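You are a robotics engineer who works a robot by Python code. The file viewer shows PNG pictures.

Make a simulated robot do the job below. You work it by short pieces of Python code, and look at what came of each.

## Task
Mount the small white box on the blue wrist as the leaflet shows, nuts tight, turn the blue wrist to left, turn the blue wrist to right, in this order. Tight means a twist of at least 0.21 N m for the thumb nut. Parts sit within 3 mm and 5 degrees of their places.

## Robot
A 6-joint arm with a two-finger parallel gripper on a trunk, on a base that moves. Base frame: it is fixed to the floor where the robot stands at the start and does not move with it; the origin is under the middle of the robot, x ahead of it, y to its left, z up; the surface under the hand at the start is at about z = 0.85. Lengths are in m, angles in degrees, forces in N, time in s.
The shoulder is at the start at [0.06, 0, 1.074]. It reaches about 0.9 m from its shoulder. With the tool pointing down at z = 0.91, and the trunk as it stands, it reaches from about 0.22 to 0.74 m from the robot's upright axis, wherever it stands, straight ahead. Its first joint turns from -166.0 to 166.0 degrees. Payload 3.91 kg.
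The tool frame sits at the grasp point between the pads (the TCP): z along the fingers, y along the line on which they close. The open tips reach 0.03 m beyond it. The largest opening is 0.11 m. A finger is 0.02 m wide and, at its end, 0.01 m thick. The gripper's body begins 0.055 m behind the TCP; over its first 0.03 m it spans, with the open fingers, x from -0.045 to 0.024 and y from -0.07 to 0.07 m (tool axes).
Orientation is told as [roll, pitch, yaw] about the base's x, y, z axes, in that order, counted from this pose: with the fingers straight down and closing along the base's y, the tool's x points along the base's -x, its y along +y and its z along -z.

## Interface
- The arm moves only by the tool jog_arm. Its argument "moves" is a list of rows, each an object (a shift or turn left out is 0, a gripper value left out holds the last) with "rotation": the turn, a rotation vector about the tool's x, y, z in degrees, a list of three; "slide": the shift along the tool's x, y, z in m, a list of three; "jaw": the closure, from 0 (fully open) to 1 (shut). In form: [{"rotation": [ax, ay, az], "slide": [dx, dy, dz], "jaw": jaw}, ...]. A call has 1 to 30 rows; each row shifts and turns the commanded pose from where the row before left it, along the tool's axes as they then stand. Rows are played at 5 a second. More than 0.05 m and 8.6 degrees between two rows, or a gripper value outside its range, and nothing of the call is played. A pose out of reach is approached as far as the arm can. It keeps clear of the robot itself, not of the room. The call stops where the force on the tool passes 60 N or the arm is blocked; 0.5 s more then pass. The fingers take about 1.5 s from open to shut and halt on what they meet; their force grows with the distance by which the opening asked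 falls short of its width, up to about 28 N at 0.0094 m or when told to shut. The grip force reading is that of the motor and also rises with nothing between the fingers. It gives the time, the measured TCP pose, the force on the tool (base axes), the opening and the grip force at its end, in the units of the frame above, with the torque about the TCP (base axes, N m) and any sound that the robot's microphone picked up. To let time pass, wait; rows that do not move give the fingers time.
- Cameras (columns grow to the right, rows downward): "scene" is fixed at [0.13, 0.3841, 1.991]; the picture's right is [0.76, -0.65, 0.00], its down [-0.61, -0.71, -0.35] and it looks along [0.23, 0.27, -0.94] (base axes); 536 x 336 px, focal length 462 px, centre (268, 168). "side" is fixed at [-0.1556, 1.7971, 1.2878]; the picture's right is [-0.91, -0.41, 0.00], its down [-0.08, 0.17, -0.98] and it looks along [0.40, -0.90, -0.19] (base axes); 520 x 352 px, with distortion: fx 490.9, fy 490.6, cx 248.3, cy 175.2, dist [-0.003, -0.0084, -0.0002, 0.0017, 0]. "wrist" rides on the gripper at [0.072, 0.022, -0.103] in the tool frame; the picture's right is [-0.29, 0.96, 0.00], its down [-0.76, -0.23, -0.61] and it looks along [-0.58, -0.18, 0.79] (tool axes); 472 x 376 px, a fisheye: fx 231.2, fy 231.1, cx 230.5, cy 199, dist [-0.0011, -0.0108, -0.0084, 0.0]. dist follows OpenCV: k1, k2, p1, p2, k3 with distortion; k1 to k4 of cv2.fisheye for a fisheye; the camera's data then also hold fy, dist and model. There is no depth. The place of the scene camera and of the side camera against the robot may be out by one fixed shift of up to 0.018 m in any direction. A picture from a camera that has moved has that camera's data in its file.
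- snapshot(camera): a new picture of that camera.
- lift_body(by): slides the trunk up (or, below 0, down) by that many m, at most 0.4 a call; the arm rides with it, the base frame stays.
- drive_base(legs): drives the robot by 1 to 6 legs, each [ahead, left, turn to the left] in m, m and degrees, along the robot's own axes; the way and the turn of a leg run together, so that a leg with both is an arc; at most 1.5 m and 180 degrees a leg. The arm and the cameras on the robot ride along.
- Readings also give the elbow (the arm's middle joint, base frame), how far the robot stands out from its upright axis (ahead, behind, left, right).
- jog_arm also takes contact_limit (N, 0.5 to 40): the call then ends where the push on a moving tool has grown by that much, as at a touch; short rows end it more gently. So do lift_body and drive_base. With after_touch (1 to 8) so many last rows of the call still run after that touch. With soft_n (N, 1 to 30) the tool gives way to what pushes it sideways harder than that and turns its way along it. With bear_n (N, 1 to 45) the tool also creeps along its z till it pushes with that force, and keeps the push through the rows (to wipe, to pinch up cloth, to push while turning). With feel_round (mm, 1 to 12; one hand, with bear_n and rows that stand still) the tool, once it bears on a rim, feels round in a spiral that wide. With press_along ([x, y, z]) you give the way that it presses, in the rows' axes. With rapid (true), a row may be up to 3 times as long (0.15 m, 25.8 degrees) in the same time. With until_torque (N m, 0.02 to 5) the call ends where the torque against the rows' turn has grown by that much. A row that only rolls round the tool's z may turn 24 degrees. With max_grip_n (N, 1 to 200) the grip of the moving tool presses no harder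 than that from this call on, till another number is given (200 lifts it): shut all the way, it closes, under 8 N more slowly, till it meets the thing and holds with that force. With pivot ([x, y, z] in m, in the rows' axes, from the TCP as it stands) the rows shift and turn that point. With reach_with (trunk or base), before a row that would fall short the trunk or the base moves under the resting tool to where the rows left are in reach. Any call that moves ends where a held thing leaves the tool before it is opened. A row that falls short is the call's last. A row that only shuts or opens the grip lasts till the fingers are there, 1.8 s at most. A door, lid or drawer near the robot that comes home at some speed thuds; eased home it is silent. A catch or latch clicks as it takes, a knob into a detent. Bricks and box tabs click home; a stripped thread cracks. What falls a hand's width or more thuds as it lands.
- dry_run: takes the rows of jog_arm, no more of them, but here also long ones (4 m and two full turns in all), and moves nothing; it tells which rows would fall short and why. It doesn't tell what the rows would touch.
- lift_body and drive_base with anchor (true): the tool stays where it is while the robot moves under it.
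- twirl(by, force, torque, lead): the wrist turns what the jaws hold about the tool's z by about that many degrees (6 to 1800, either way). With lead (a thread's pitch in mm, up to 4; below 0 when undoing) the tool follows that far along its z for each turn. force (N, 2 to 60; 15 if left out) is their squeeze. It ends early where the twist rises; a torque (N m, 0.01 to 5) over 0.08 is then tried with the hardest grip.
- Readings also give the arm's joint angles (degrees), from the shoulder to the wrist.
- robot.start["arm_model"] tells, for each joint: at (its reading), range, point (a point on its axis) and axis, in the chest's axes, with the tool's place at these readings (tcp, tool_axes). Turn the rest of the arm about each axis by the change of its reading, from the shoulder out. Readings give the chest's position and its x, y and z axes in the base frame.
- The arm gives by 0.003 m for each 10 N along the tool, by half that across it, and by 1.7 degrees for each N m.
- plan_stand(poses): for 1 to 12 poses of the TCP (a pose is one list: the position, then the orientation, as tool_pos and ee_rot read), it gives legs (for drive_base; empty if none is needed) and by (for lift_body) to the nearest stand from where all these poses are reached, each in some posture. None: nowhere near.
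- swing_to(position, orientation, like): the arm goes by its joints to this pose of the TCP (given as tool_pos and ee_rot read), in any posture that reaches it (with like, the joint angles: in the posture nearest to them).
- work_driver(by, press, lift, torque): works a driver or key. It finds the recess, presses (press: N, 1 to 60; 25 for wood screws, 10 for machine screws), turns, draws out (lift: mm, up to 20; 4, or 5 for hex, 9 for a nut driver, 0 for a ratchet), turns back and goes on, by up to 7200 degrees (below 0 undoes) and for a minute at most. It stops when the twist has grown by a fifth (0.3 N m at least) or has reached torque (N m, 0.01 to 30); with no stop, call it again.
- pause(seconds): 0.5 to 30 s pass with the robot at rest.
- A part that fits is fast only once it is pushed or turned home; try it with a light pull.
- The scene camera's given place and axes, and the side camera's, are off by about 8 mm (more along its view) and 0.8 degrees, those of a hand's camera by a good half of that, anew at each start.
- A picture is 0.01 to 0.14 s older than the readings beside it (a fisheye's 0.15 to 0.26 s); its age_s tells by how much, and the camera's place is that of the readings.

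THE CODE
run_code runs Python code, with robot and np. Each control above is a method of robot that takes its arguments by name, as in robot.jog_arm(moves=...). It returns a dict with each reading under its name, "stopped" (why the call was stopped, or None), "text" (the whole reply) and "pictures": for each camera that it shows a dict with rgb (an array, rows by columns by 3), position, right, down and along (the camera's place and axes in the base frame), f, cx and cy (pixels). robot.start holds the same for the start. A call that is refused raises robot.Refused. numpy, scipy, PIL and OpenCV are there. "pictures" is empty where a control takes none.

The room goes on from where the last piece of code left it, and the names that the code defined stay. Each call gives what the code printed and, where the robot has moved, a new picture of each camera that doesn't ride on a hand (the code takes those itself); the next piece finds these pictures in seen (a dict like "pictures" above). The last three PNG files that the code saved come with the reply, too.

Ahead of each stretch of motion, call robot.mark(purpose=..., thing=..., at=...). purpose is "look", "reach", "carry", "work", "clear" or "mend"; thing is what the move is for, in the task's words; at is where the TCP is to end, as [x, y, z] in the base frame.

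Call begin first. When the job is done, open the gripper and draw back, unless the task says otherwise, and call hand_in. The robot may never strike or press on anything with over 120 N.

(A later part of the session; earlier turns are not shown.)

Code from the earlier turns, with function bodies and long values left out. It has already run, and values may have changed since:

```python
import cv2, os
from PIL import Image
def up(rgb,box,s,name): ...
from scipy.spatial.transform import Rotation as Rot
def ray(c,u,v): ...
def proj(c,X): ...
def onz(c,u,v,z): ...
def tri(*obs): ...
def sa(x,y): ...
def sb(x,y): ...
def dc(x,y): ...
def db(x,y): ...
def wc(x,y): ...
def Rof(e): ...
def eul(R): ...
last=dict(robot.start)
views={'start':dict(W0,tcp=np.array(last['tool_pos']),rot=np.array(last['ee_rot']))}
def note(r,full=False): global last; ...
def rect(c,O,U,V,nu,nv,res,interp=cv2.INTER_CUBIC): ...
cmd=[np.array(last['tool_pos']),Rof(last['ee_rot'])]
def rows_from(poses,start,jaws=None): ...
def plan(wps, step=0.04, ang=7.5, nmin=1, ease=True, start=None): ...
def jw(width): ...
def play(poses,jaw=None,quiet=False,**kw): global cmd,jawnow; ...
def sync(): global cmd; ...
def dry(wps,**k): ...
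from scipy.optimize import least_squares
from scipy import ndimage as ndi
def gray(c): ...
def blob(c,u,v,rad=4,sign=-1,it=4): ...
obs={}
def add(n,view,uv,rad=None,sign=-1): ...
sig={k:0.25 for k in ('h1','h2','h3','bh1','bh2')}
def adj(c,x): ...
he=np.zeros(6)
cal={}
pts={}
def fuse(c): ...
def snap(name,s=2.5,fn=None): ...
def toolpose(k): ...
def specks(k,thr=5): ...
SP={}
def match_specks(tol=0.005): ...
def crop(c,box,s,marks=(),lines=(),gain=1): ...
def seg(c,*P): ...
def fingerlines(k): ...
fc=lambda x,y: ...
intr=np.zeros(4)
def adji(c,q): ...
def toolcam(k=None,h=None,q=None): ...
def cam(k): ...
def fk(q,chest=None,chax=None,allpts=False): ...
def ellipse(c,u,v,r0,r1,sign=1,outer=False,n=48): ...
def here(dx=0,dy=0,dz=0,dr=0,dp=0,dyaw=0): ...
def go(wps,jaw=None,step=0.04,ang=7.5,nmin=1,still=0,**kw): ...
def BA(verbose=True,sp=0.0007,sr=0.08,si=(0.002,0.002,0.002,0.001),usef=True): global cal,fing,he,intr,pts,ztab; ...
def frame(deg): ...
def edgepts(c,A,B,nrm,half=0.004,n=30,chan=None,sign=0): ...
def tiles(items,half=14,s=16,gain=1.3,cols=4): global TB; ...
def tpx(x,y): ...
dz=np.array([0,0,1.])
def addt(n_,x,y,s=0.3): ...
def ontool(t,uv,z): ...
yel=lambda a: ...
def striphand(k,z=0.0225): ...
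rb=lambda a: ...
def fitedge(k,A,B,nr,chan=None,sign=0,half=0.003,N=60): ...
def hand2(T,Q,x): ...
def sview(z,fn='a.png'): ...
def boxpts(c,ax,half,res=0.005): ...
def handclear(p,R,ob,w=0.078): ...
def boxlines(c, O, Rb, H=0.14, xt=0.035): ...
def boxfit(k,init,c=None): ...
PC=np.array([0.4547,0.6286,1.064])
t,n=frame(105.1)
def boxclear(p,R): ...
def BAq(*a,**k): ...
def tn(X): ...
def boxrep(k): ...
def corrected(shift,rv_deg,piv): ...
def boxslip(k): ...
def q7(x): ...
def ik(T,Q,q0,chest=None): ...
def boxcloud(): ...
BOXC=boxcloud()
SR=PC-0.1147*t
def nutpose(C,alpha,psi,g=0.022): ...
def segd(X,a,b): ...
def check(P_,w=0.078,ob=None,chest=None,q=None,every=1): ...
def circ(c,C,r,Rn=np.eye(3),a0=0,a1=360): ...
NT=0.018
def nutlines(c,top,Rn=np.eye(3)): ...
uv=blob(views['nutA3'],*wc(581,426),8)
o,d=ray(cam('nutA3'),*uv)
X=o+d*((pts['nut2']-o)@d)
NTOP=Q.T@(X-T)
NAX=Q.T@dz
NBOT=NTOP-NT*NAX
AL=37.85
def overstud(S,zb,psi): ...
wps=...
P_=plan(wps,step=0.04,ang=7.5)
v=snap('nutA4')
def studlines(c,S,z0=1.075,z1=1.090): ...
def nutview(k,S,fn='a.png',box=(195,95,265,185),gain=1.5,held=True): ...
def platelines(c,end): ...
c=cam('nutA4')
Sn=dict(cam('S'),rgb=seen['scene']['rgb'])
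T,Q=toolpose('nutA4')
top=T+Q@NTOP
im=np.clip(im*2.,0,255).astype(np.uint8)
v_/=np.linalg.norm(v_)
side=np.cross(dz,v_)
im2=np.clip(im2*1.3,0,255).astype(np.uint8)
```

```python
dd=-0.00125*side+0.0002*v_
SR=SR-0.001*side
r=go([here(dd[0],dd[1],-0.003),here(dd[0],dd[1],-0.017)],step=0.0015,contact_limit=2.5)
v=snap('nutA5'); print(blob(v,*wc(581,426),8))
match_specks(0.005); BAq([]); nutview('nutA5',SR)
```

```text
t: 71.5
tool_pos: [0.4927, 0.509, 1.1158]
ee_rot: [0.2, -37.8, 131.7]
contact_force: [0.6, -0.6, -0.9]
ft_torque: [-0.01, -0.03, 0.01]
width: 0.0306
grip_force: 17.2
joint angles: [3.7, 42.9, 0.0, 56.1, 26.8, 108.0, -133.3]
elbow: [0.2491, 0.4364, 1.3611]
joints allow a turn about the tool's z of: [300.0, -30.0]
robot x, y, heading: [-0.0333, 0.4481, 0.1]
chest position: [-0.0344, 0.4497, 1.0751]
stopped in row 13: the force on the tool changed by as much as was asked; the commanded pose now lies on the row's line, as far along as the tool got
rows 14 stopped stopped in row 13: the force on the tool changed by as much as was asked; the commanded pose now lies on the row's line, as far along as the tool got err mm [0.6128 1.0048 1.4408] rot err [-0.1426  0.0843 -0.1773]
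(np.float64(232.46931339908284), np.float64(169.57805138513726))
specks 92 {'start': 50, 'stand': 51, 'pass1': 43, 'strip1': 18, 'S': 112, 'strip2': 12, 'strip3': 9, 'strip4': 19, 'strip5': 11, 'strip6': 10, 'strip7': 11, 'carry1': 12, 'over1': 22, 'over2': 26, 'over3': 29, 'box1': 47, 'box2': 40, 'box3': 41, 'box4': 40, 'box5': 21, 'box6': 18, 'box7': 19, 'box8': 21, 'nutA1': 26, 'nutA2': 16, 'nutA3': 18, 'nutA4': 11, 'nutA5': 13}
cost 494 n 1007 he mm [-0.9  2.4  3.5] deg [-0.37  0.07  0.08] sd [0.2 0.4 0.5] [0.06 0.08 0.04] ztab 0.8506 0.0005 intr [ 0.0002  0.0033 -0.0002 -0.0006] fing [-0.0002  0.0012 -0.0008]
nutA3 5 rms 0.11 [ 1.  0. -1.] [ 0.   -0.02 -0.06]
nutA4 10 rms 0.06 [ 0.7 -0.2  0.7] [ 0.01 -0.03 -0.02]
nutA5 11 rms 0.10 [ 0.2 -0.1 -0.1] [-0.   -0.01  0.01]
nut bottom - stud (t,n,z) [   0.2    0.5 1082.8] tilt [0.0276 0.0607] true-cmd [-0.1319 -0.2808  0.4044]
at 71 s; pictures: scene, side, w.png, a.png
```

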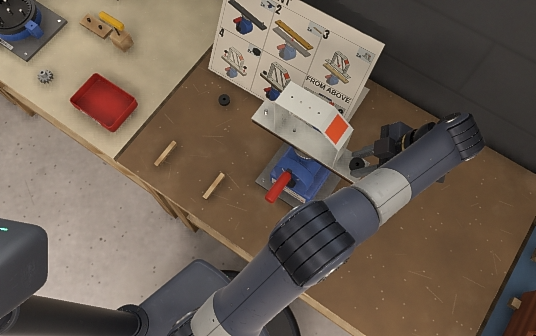

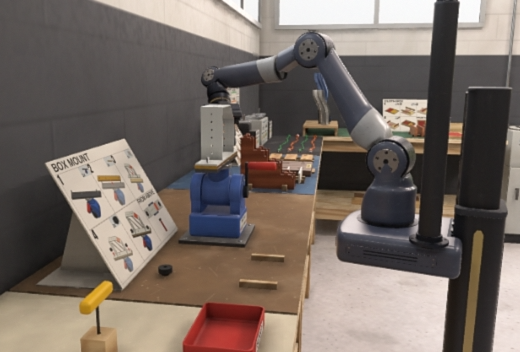

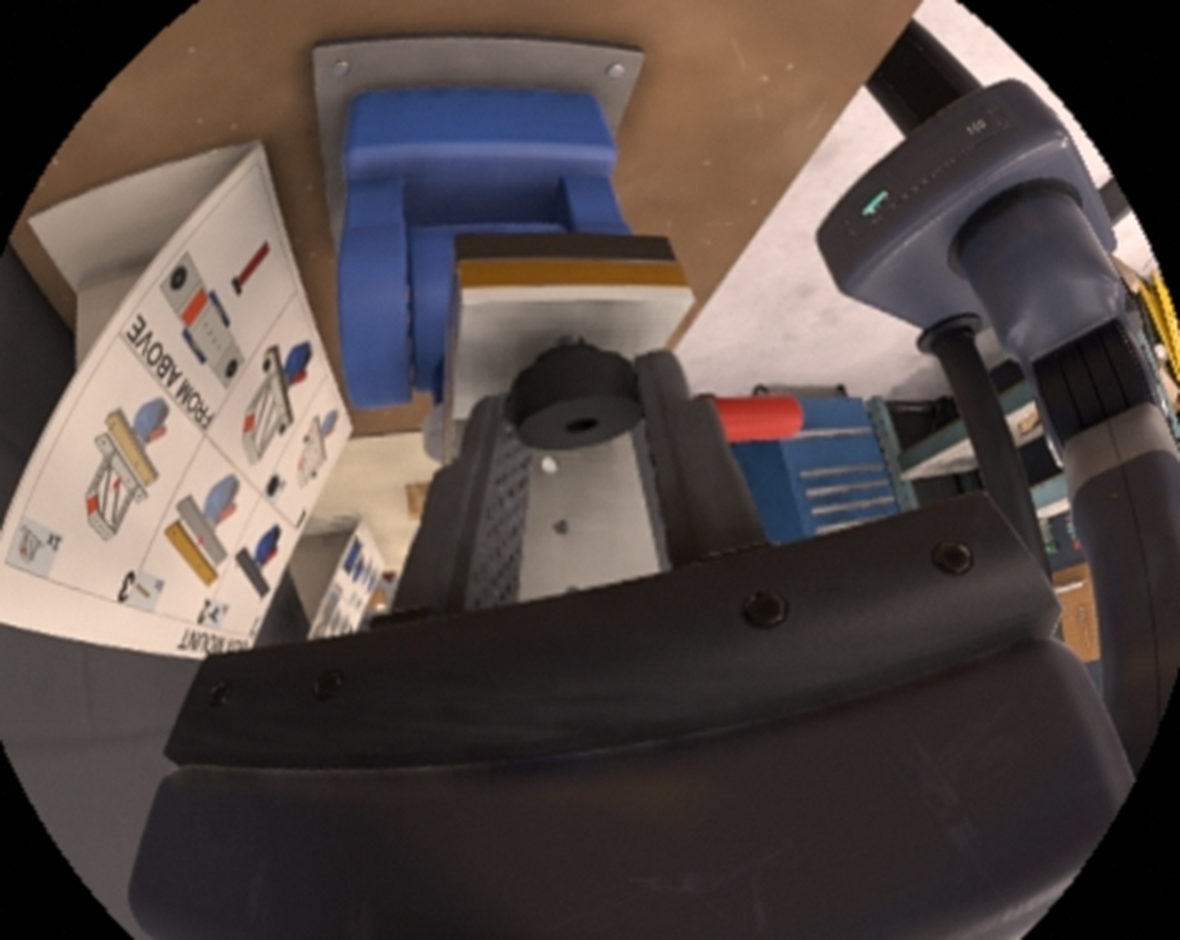

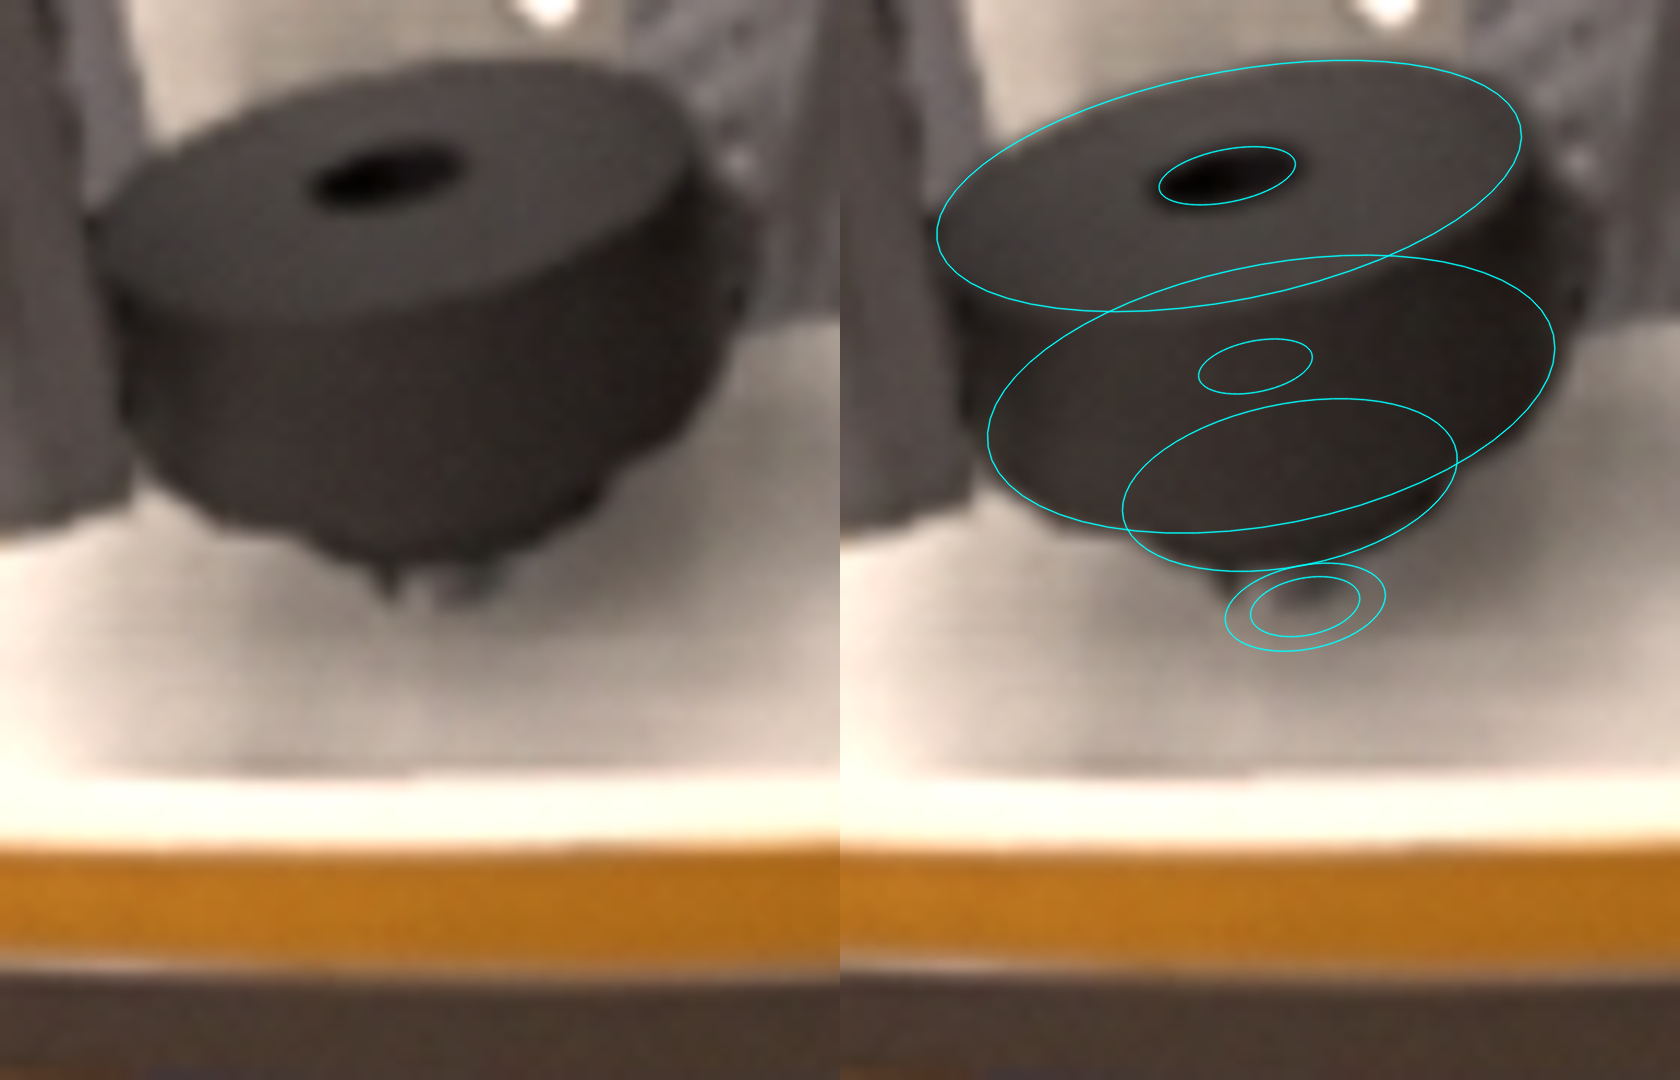

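```python
def arc(deg,dzt=0,ang=6,shift=np.zeros(3),start=None,piv=None):
    p,R=start or cmd; piv=p+R@NTOP if piv is None else piv
    N=max(1,int(np.ceil(abs(deg)/ang))); w=np.ones(N)
    if N>=4: w=np.r_[0.5,np.ones(N-1),0.5]
    out=[]
    for s in np.cumsum(w)/w.sum():
        dR=Rot.from_rotvec([0,0,deg*s],degrees=True).as_matrix(); out.append((piv+dR@(p-piv)+s*(dzt*dz+shift),dR@R))
    return out
def axtorque(r,S):
    F=np.array(r['contact_force']); M=np.array(r['ft_torque']); T=np.array(r['tool_pos']); Q=Rof(r['ee_rot'])
    return (M+np.cross(-Q@NTOP,F))[2]
robot.mark(purpose='work',thing='thumb nut',at=[float(x) for x in overstud(SR,1.0815,52)[:3]])
s0=(cmd[0]-0.0012*dz,cmd[1])
P_=[s0]+arc(-40,-0.0002,start=s0)
r=play(P_,contact_limit=14); print('axis torque',axtorque(r,SR))
v=snap('nutA6'); print(blob(v,*wc(581,426),8)); nutview('nutA6',SR)
```

```text
t: 73.6
tool_pos: [0.4843, 0.5047, 1.1171]
ee_rot: [-0.1, -38.0, 92.2]
contact_force: [-0.9, 2.7, 2.5]
ft_torque: [0.01, 0.02, 0.04]
width: 0.0306
grip_force: 17.6
joint angles: [8.8, 30.4, 0.0, 76.3, 37.6, 83.5, -109.0]
elbow: [0.1794, 0.426, 1.4011]
joints allow a turn about the tool's z of: [280.0, -60.0]
robot x, y, heading: [-0.0333, 0.4482, 0.2]
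chest position: [-0.0351, 0.45, 1.0752]
rows 9 stopped None err mm [-0.6573 -0.9765  2.7   ] rot err [ 0.2079 -0.2298  0.3157]
axis torque 0.03077649004183556
(np.float64(232.27099471289802), np.float64(169.5266199434403))
nut bottom - stud (t,n,z) [  -0.3    0.4 1083.3] tilt [-0.1732 -0.2075] true-cmd [-0.1078 -0.9784  2.2101]
at 74 s; pictures: scene, side, w.png, a.png
```

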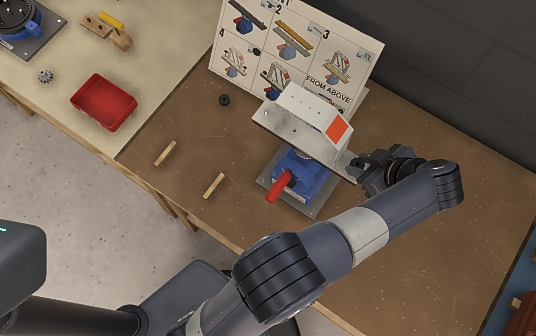

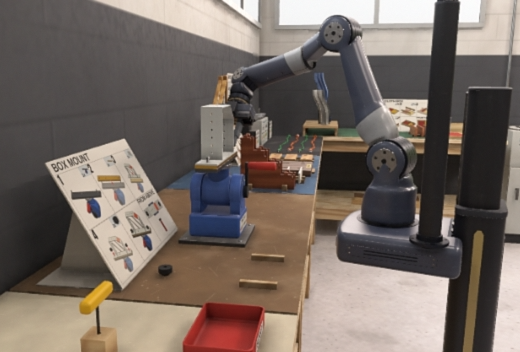

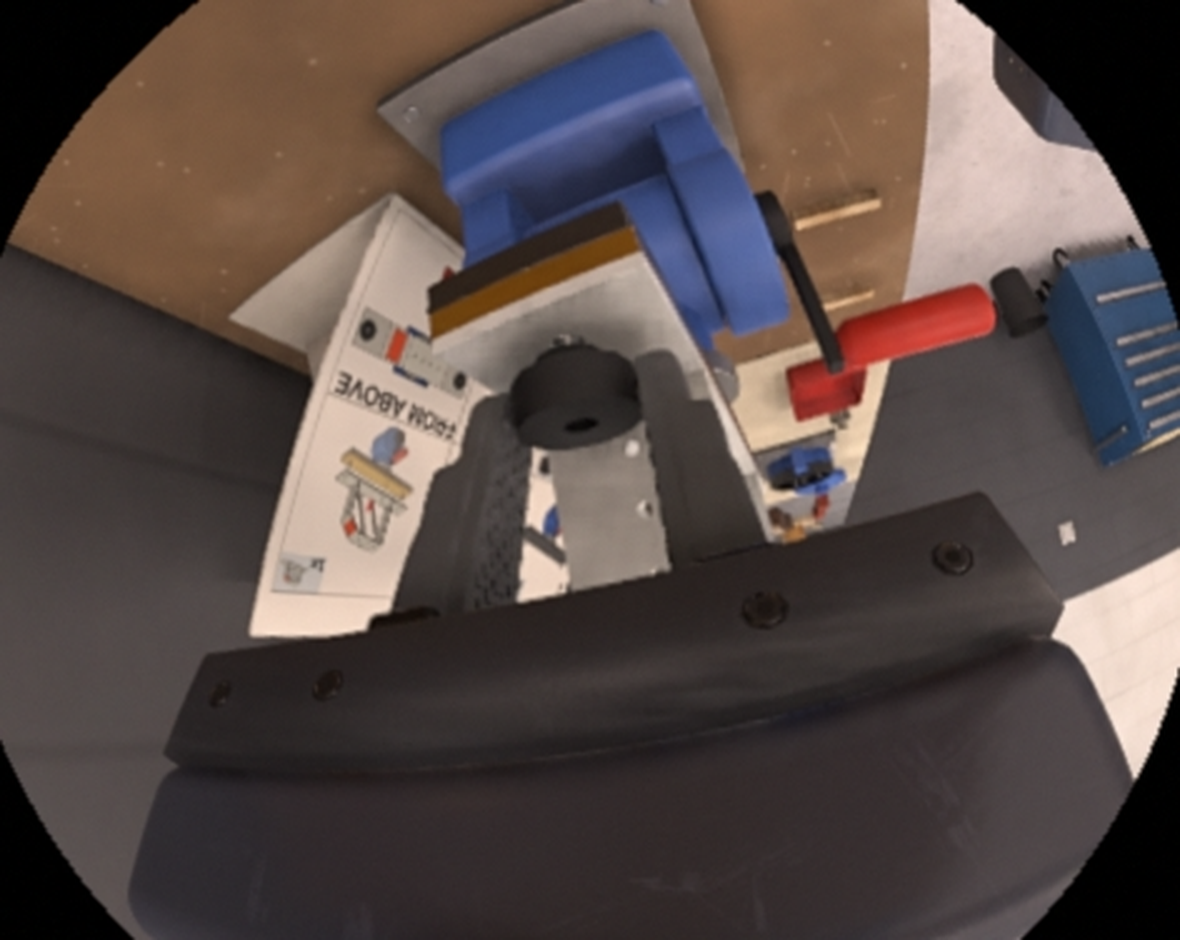

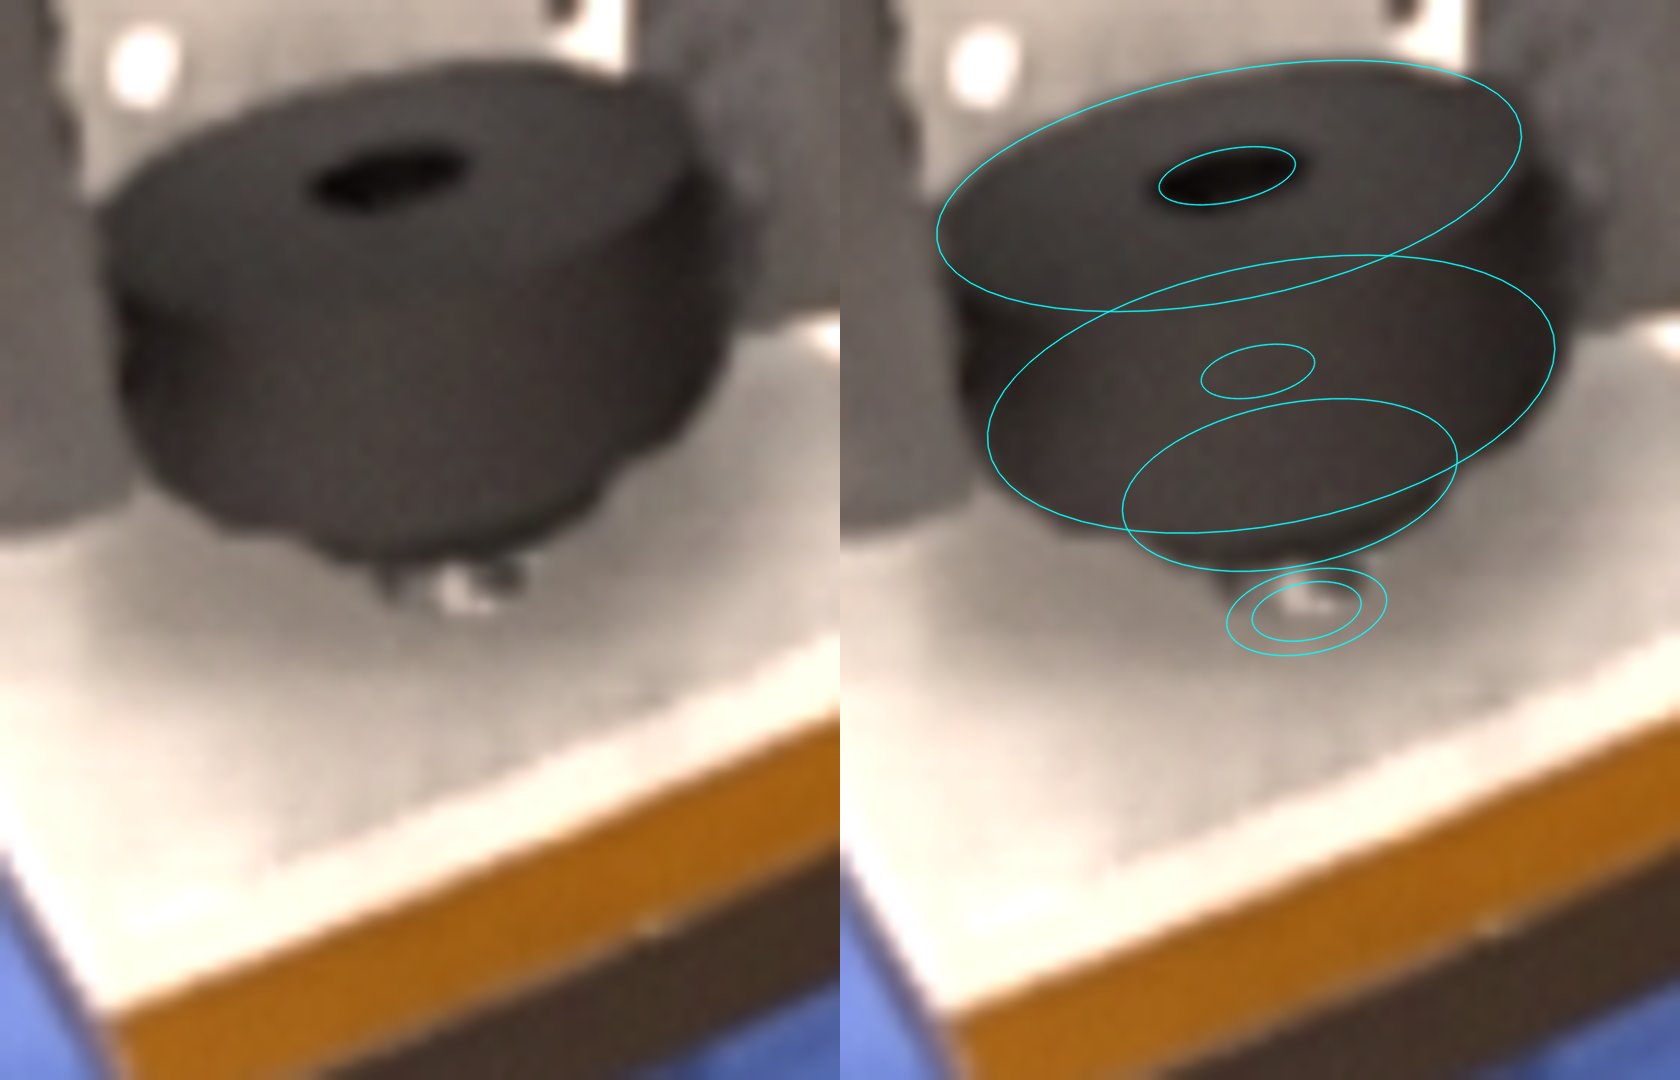

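```python
tc=toolcam()
for p in ((672,352),(690,398),(712,402),(768,545)):
    o,d=ray(tc,*wc(*p)); print((o+d*(0.01-o[0])/d[0])-[0,0.0153,0])
def handclear(p,R,ob,w=0.078):
    q=(ob-p)@R
    def D(c,h): return np.linalg.norm(np.maximum(np.abs(q-c)-h,0),axis=1).min()
    f=[min(D([0,s*(w/2+0.0055),0.02],[0.0105,0.0055,0.0105]),D([0,s*(w/2+0.008),-0.0225],[0.011,0.008,0.0335])) for s in (1,-1)]
    return f+[D([-0.0105,0,-0.085],[0.0345,0.07,0.03]),D([0.08,0.024,-0.113],[0.02,0.02,0.02]),D([0,0,-0.18],[0.045,0.045,0.065])]
for ps in (60,55,50,45,40,140,145):
    wp=overstud(SR,1.078,ps); check([(np.array(wp[:3]),Rof(wp[3:]))],w=0.039,ob=BOXC)
```

```text
[0.01   0.0106 0.0255]
[0.01   0.0109 0.0018]
[ 0.01    0.0148 -0.0019]
[ 0.01    0.015  -0.0437]
0 [0.478 0.506 1.111] [  8  20  92  41  59 -87] 0.00 hand [  8  44  22 126  80] arm [333 266 140]
0 [0.477 0.507 1.111] [  7  18  94  41  55 -82] 0.00 hand [  8  46  19 122  77] arm [338 272 137]
0 [0.476 0.508 1.111] [  6  17  96  40  51 -77] 0.00 hand [  7  48  15 118  73] arm [343 278 134]
0 [0.475 0.508 1.111] [  5  15  98  39  48 -72] 0.00 hand [  7  50  11 113  70] arm [347 283 130]
0 [0.474 0.509 1.111] [  3  14 100  38  44 -66] 0.00 hand [  7  52   7 109  67] arm [351 288 127]
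0 [0.493 0.51  1.111] [   2   45   53   24  111 -139] 0.00 hand [ 39  11  29 142  86] arm [211 137 122]
0 [0.494 0.51  1.111] [   1   47   51   22  114 -143] 0.00 hand [ 41   9  25 139  83] arm [202 128 116]
at 74 s; pictures: none, as the robot has not moved
```

```python
def nutheight(k,S,end,uv0=None):
    c=cam(k); p=np.r_[PC[:2],1.0728]+end*0.135*t
    E=edgepts(c,p-0.02*n,p+0.02*n,dz,0.004,25,lambda a:a[...,2],1); zo=np.median([e[1] for e in E])
    g=ndi.gaussian_filter(gray(c),1.5)-ndi.gaussian_filter(gray(c),4); u0,v0=uv0 or (232,170); sub=g[v0-5:v0+6,u0-6:u0+7]; iy,ix=np.unravel_index(np.argmin(sub),sub.shape)
    uv=blob(c,u0-6+ix,v0-5+iy,7); o,d=ray(c,*uv); s=((S[:2]-o[:2])@d[:2])/(d[:2]@d[:2]); X=o+s*d
    print(k,'hole px',np.round(uv,1),'nut top over strip top %.2f mm'%((X[2]-1.0728-zo)*1000),'edge off %.1f'%(zo*1000))
    return X[2]-1.0728-zo
def note(r,full=False):
    global last
    last=r
    if full: print(r['text']); return r
    L=[l for l in r['text'].split('\n') if not l.startswith(('chest','stands out','trunk travel','elbow','robot x','joints allow','joint angles'))]
    print(' | '.join(L)); return r
for k in ('nutA5','nutA6'): nutheight(k,SR,-1)
P_=arc(-44,-0.0002)
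r=play(P_+[P_[-1]],contact_limit=14); print('axis torque',axtorque(r,SR))
v=snap('nutA7'); nutheight('nutA7',SR,-1)
if not r['stopped']:
    P_=[tuple(cmd)]+arc(90,0.0006,ang=8.2); P_+=[P_[-1]]
    r=play(P_,jaw=[jw(0.040)]*len(P_))
    v=snap('nutA8'); nutheight('nutA8',SR,-1); nutview('nutA8',SR)
```

```text
nutA5 hole px [232.5 169.6] nut top over strip top 27.03 mm edge off 0.9
nutA6 hole px [232.3 169.5] nut top over strip top 27.29 mm edge off 0.9
t: 75.8 | tool_pos: [0.477, 0.5082, 1.1143] | ee_rot: [0.0, -38.3, 48.1] | contact_force: [0.1, 2.1, -1.2] | ft_torque: [0.02, -0.04, 0.01] | width: 0.0306 | grip_force: 17.6
rows 10 stopped None err mm [ 0.7806 -0.4459  0.1   ] rot err [ 0.2654 -0.4521  0.2767]
axis torque -0.006106389537094548
nutA7 hole px [231.9 169.7] nut top over strip top 29.01 mm edge off -2.6
t: 79.1 | tool_pos: [0.4927, 0.5091, 1.1146] | ee_rot: [-0.1, -37.7, 137.9] | contact_force: [-0.2, 0.1, -0.2] | ft_torque: [-0.02, 0.01, -0.01] | width: 0.04 | grip_force: 0.0
rows 14 stopped None err mm [-0.8919 -0.8311 -0.2   ] rot err [ 0.1086 -0.2334  0.0163]
nutA8 hole px [232.6 168.9] nut top over strip top 27.14 mm edge off -0.7
nut bottom - stud (t,n,z) [  -0.3    0.6 1082. ] tilt [-0.0049 -0.1603] true-cmd [-0.0322 -0.8004  0.5911]
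at 79 s; pictures: scene, side, w.png, a.png
```

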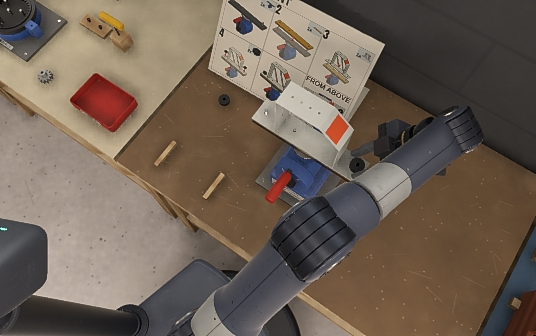

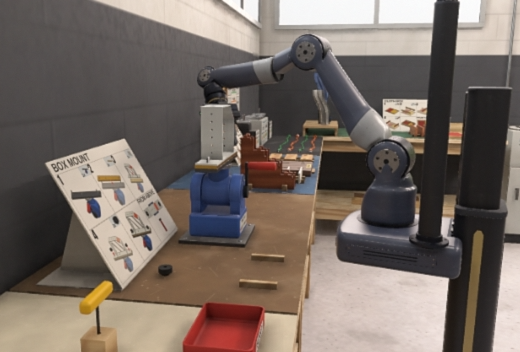

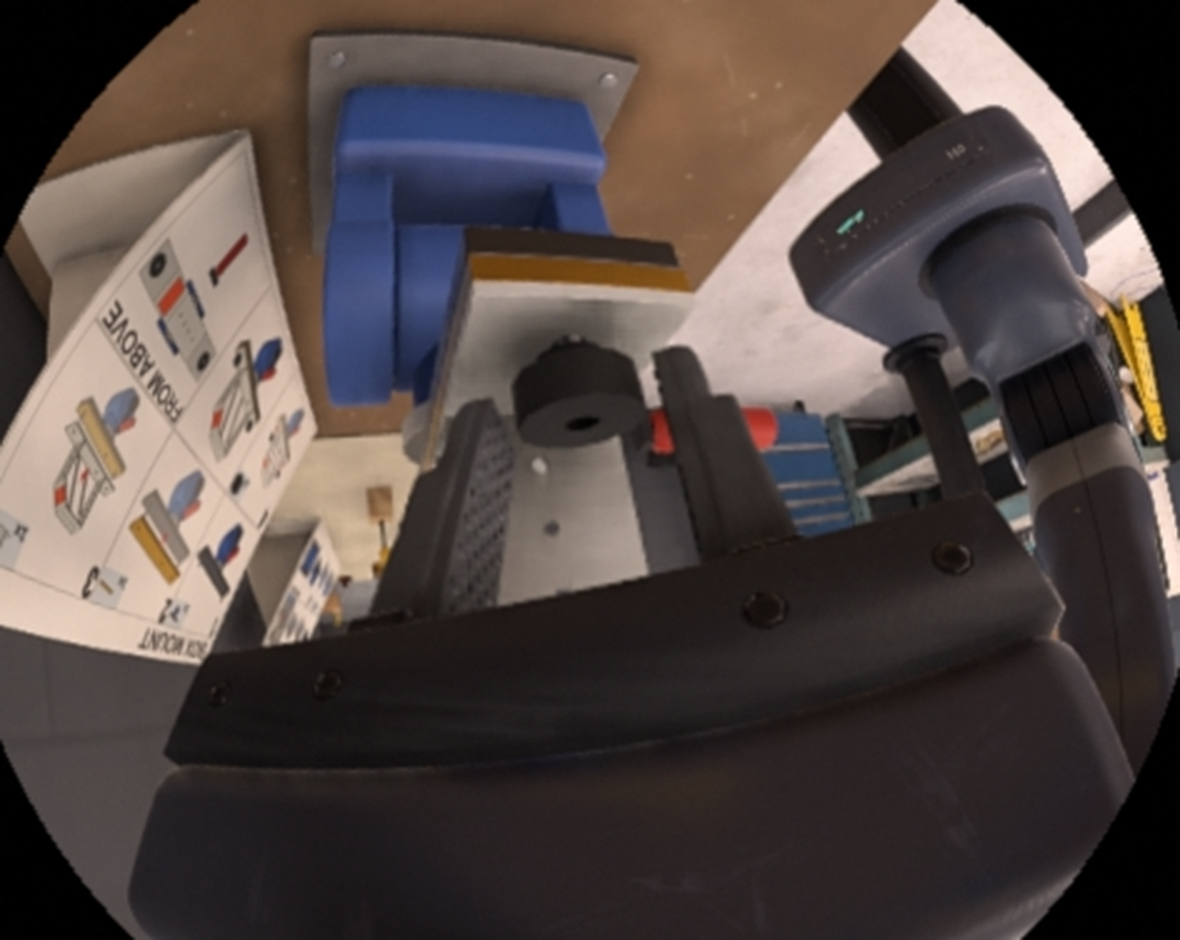

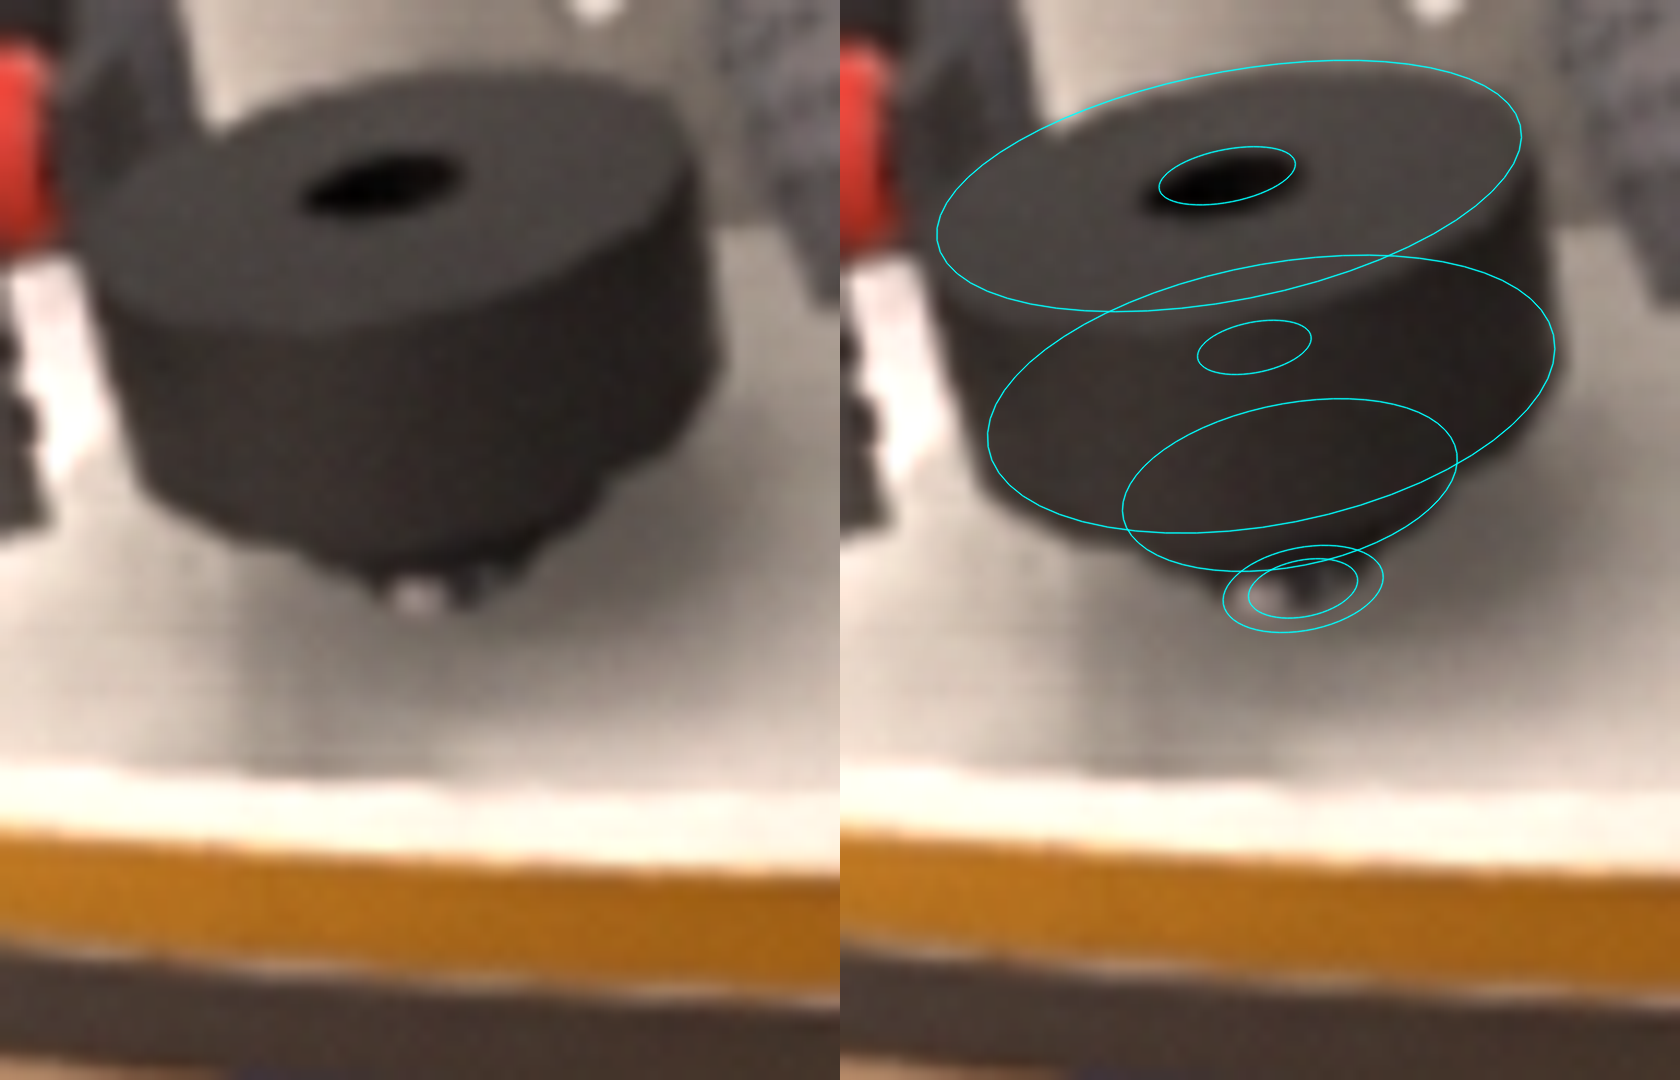

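```python
def locate(k,verbose=True):
    c0=adji(adj(views[k],he),intr); K=np.array([p for n_,p in pts.items() if n_[0]=='k']); sp_=np.array(specks(k)); x=np.zeros(6)
    for tol in (2.5,1.2):
        uv=proj(adj(c0,x),K); D=np.linalg.norm(uv[:,None]-sp_[None],axis=2); j=D.argmin(1); m=D.min(1)<tol
        if m.sum()<2: break
        x=least_squares(lambda x:np.r_[((proj(adj(c0,x),K[m])-sp_[j[m]])/0.2).ravel(),x[:3]/0.0007,x[3:]/np.radians(0.08)],x,loss='soft_l1',x_scale=1e-3).x
    cal[k]=adj(c0,x)
    if verbose: print(k,'specks',m.sum(),np.round((cal[k]['position']-c0['position'])*1000,1))
for k in ('nutA6','nutA7','nutA8'): locate(k)
for k in ('nutA4','nutA5','nutA6','nutA8'): nutheight(k,SR,-1)
def sidecam(): return dict(cam('D'),rgb=robot.snapshot(camera='side')['pictures']['side']['rgb'])
def scenecam(): return dict(cam('S'),rgb=robot.snapshot(camera='scene')['pictures']['scene']['rgb'])
def orange(c):
    a=c['rgb'].astype(float); m=(a[...,0]>170)&(a[...,1]>55)&(a[...,1]<130)&(a[...,2]<90); lab,nl=ndi.label(m); 
    i=np.argmax(ndi.sum(m,lab,range(1,nl+1)))+1; mm=ndi.binary_dilation(lab==i,iterations=2); w=np.clip(a[...,0]-a[...,2]-30,0,None)*mm
    y,x=ndi.center_of_mass(w); return x,y
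print(orange(Sn),orange(scenecam()))
print(tn(onz(cam('S'),*orange(Sn),1.192)),tn(onz(cam('S'),*orange(scenecam()),1.192)))
```

```text
nutA6 specks 0 [0. 0. 0.]
nutA7 specks 2 [-0.2  1.1  0.3]
nutA8 specks 10 [-0.2  0.1  0.6]
nutA4 hole px [232.5 169.6] nut top over strip top 41.66 mm edge off 0.8
nutA5 hole px [232.5 169.6] nut top over strip top 27.03 mm edge off 0.9
nutA6 hole px [232.3 169.5] nut top over strip top 27.29 mm edge off 0.9
nutA8 hole px [232.6 168.9] nut top over strip top 26.54 mm edge off 0.4
(np.float64(336.21170368699967), np.float64(129.08569173525763)) (np.float64(336.55372868758303), np.float64(129.2738575193135))
[ -49.4   -0.9 1192. ] [ -50.2   -0.8 1192. ]
at 79 s; pictures: none, as the robot has not moved
```

```python
cnt=[0]
def stroke(S,end,deg=90,lead=0.002,tq=0.15,grip=15,ang=8.2):
    P_=[tuple(cmd)]+arc(-deg,-lead*deg/360,ang=ang)
    r=play(P_,jaw=[1.0]*len(P_),until_torque=tq,max_grip_n=grip); print('   axis torque %.3f'%axtorque(r,S)); return r
def back(S,end,deg=90,shift=np.zeros(3),uv0=None):
    P_=[tuple(cmd)]+arc(deg,0,ang=8.2,shift=shift); P_+=[P_[-1]]
    r=play(P_,jaw=[jw(0.040)]*len(P_))
    cnt[0]+=1; k='tmp%d'%cnt[0]; snap(k); SP[k]=[]; locate(k,False); h=nutheight(k,S,end,uv0); print('   orange',tn(onz(cam('S'),*orange(scenecam()),1.192)))
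    return r,k,h
for i in range(2):
    r=stroke(SR,-1)
    if r['stopped']: break
    r,k,h=back(SR,-1)
    if r['stopped']: break
nutview(k,SR)
```

```text
t: 82.6 | tool_pos: [0.4768, 0.5074, 1.1157] | ee_rot: [-0.2, -38.4, 47.9] | contact_force: [3.6, 0.5, 1.7] | ft_torque: [-0.01, -0.01, -0.04] | width: 0.0309 | grip_force: 13.8
rows 13 stopped None err mm [ 0.5806 -1.2459  1.4   ] rot err [ 0.233  -0.6362 -0.0468]
   axis torque -0.010
t: 86.7 | tool_pos: [0.4934, 0.5083, 1.1144] | ee_rot: [-0.2, -37.7, 138.0] | contact_force: [0.2, 0.2, -0.4] | ft_torque: [0.0, 0.02, 0.01] | width: 0.0401 | grip_force: 0.0
rows 14 stopped None err mm [-0.1919 -1.6311  0.1   ] rot err [ 0.1674 -0.2864  0.0551]
tmp1 hole px [231.4 170.5] nut top over strip top 27.02 mm edge off -1.1
   orange [ -50.3   -0.9 1192. ]
t: 90.3 | tool_pos: [0.4769, 0.5074, 1.1133] | ee_rot: [0.0, -38.6, 48.3] | contact_force: [6.3, 5.6, 0.5] | ft_torque: [0.1, -0.07, 0.0] | width: 0.0307 | grip_force: 13.7
rows 13 stopped None err mm [ 0.6806 -1.2459 -0.5   ] rot err [ 0.4893 -0.6521  0.4763]
   axis torque 0.014
t: 94.3 | tool_pos: [0.4914, 0.5086, 1.1131] | ee_rot: [-0.1, -37.7, 138.2] | contact_force: [-0.2, -0.7, 0.0] | ft_torque: [-0.02, 0.02, -0.02] | width: 0.04 | grip_force: 0.1
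rows 14 stopped None err mm [-2.1919 -1.3311 -0.7   ] rot err [ 0.1092 -0.2331  0.3163]
tmp2 hole px [228.8 171.5] nut top over strip top 25.92 mm edge off 0.1
   orange [ -50.4   -0.9 1192. ]
nut bottom - stud (t,n,z) [   0.4   -0.7 1079.9] tilt [-0.0029 -0.2309] true-cmd [-1.487  -0.4809 -0.5219]
at 94 s; pictures: scene, side, w.png, a.png
```

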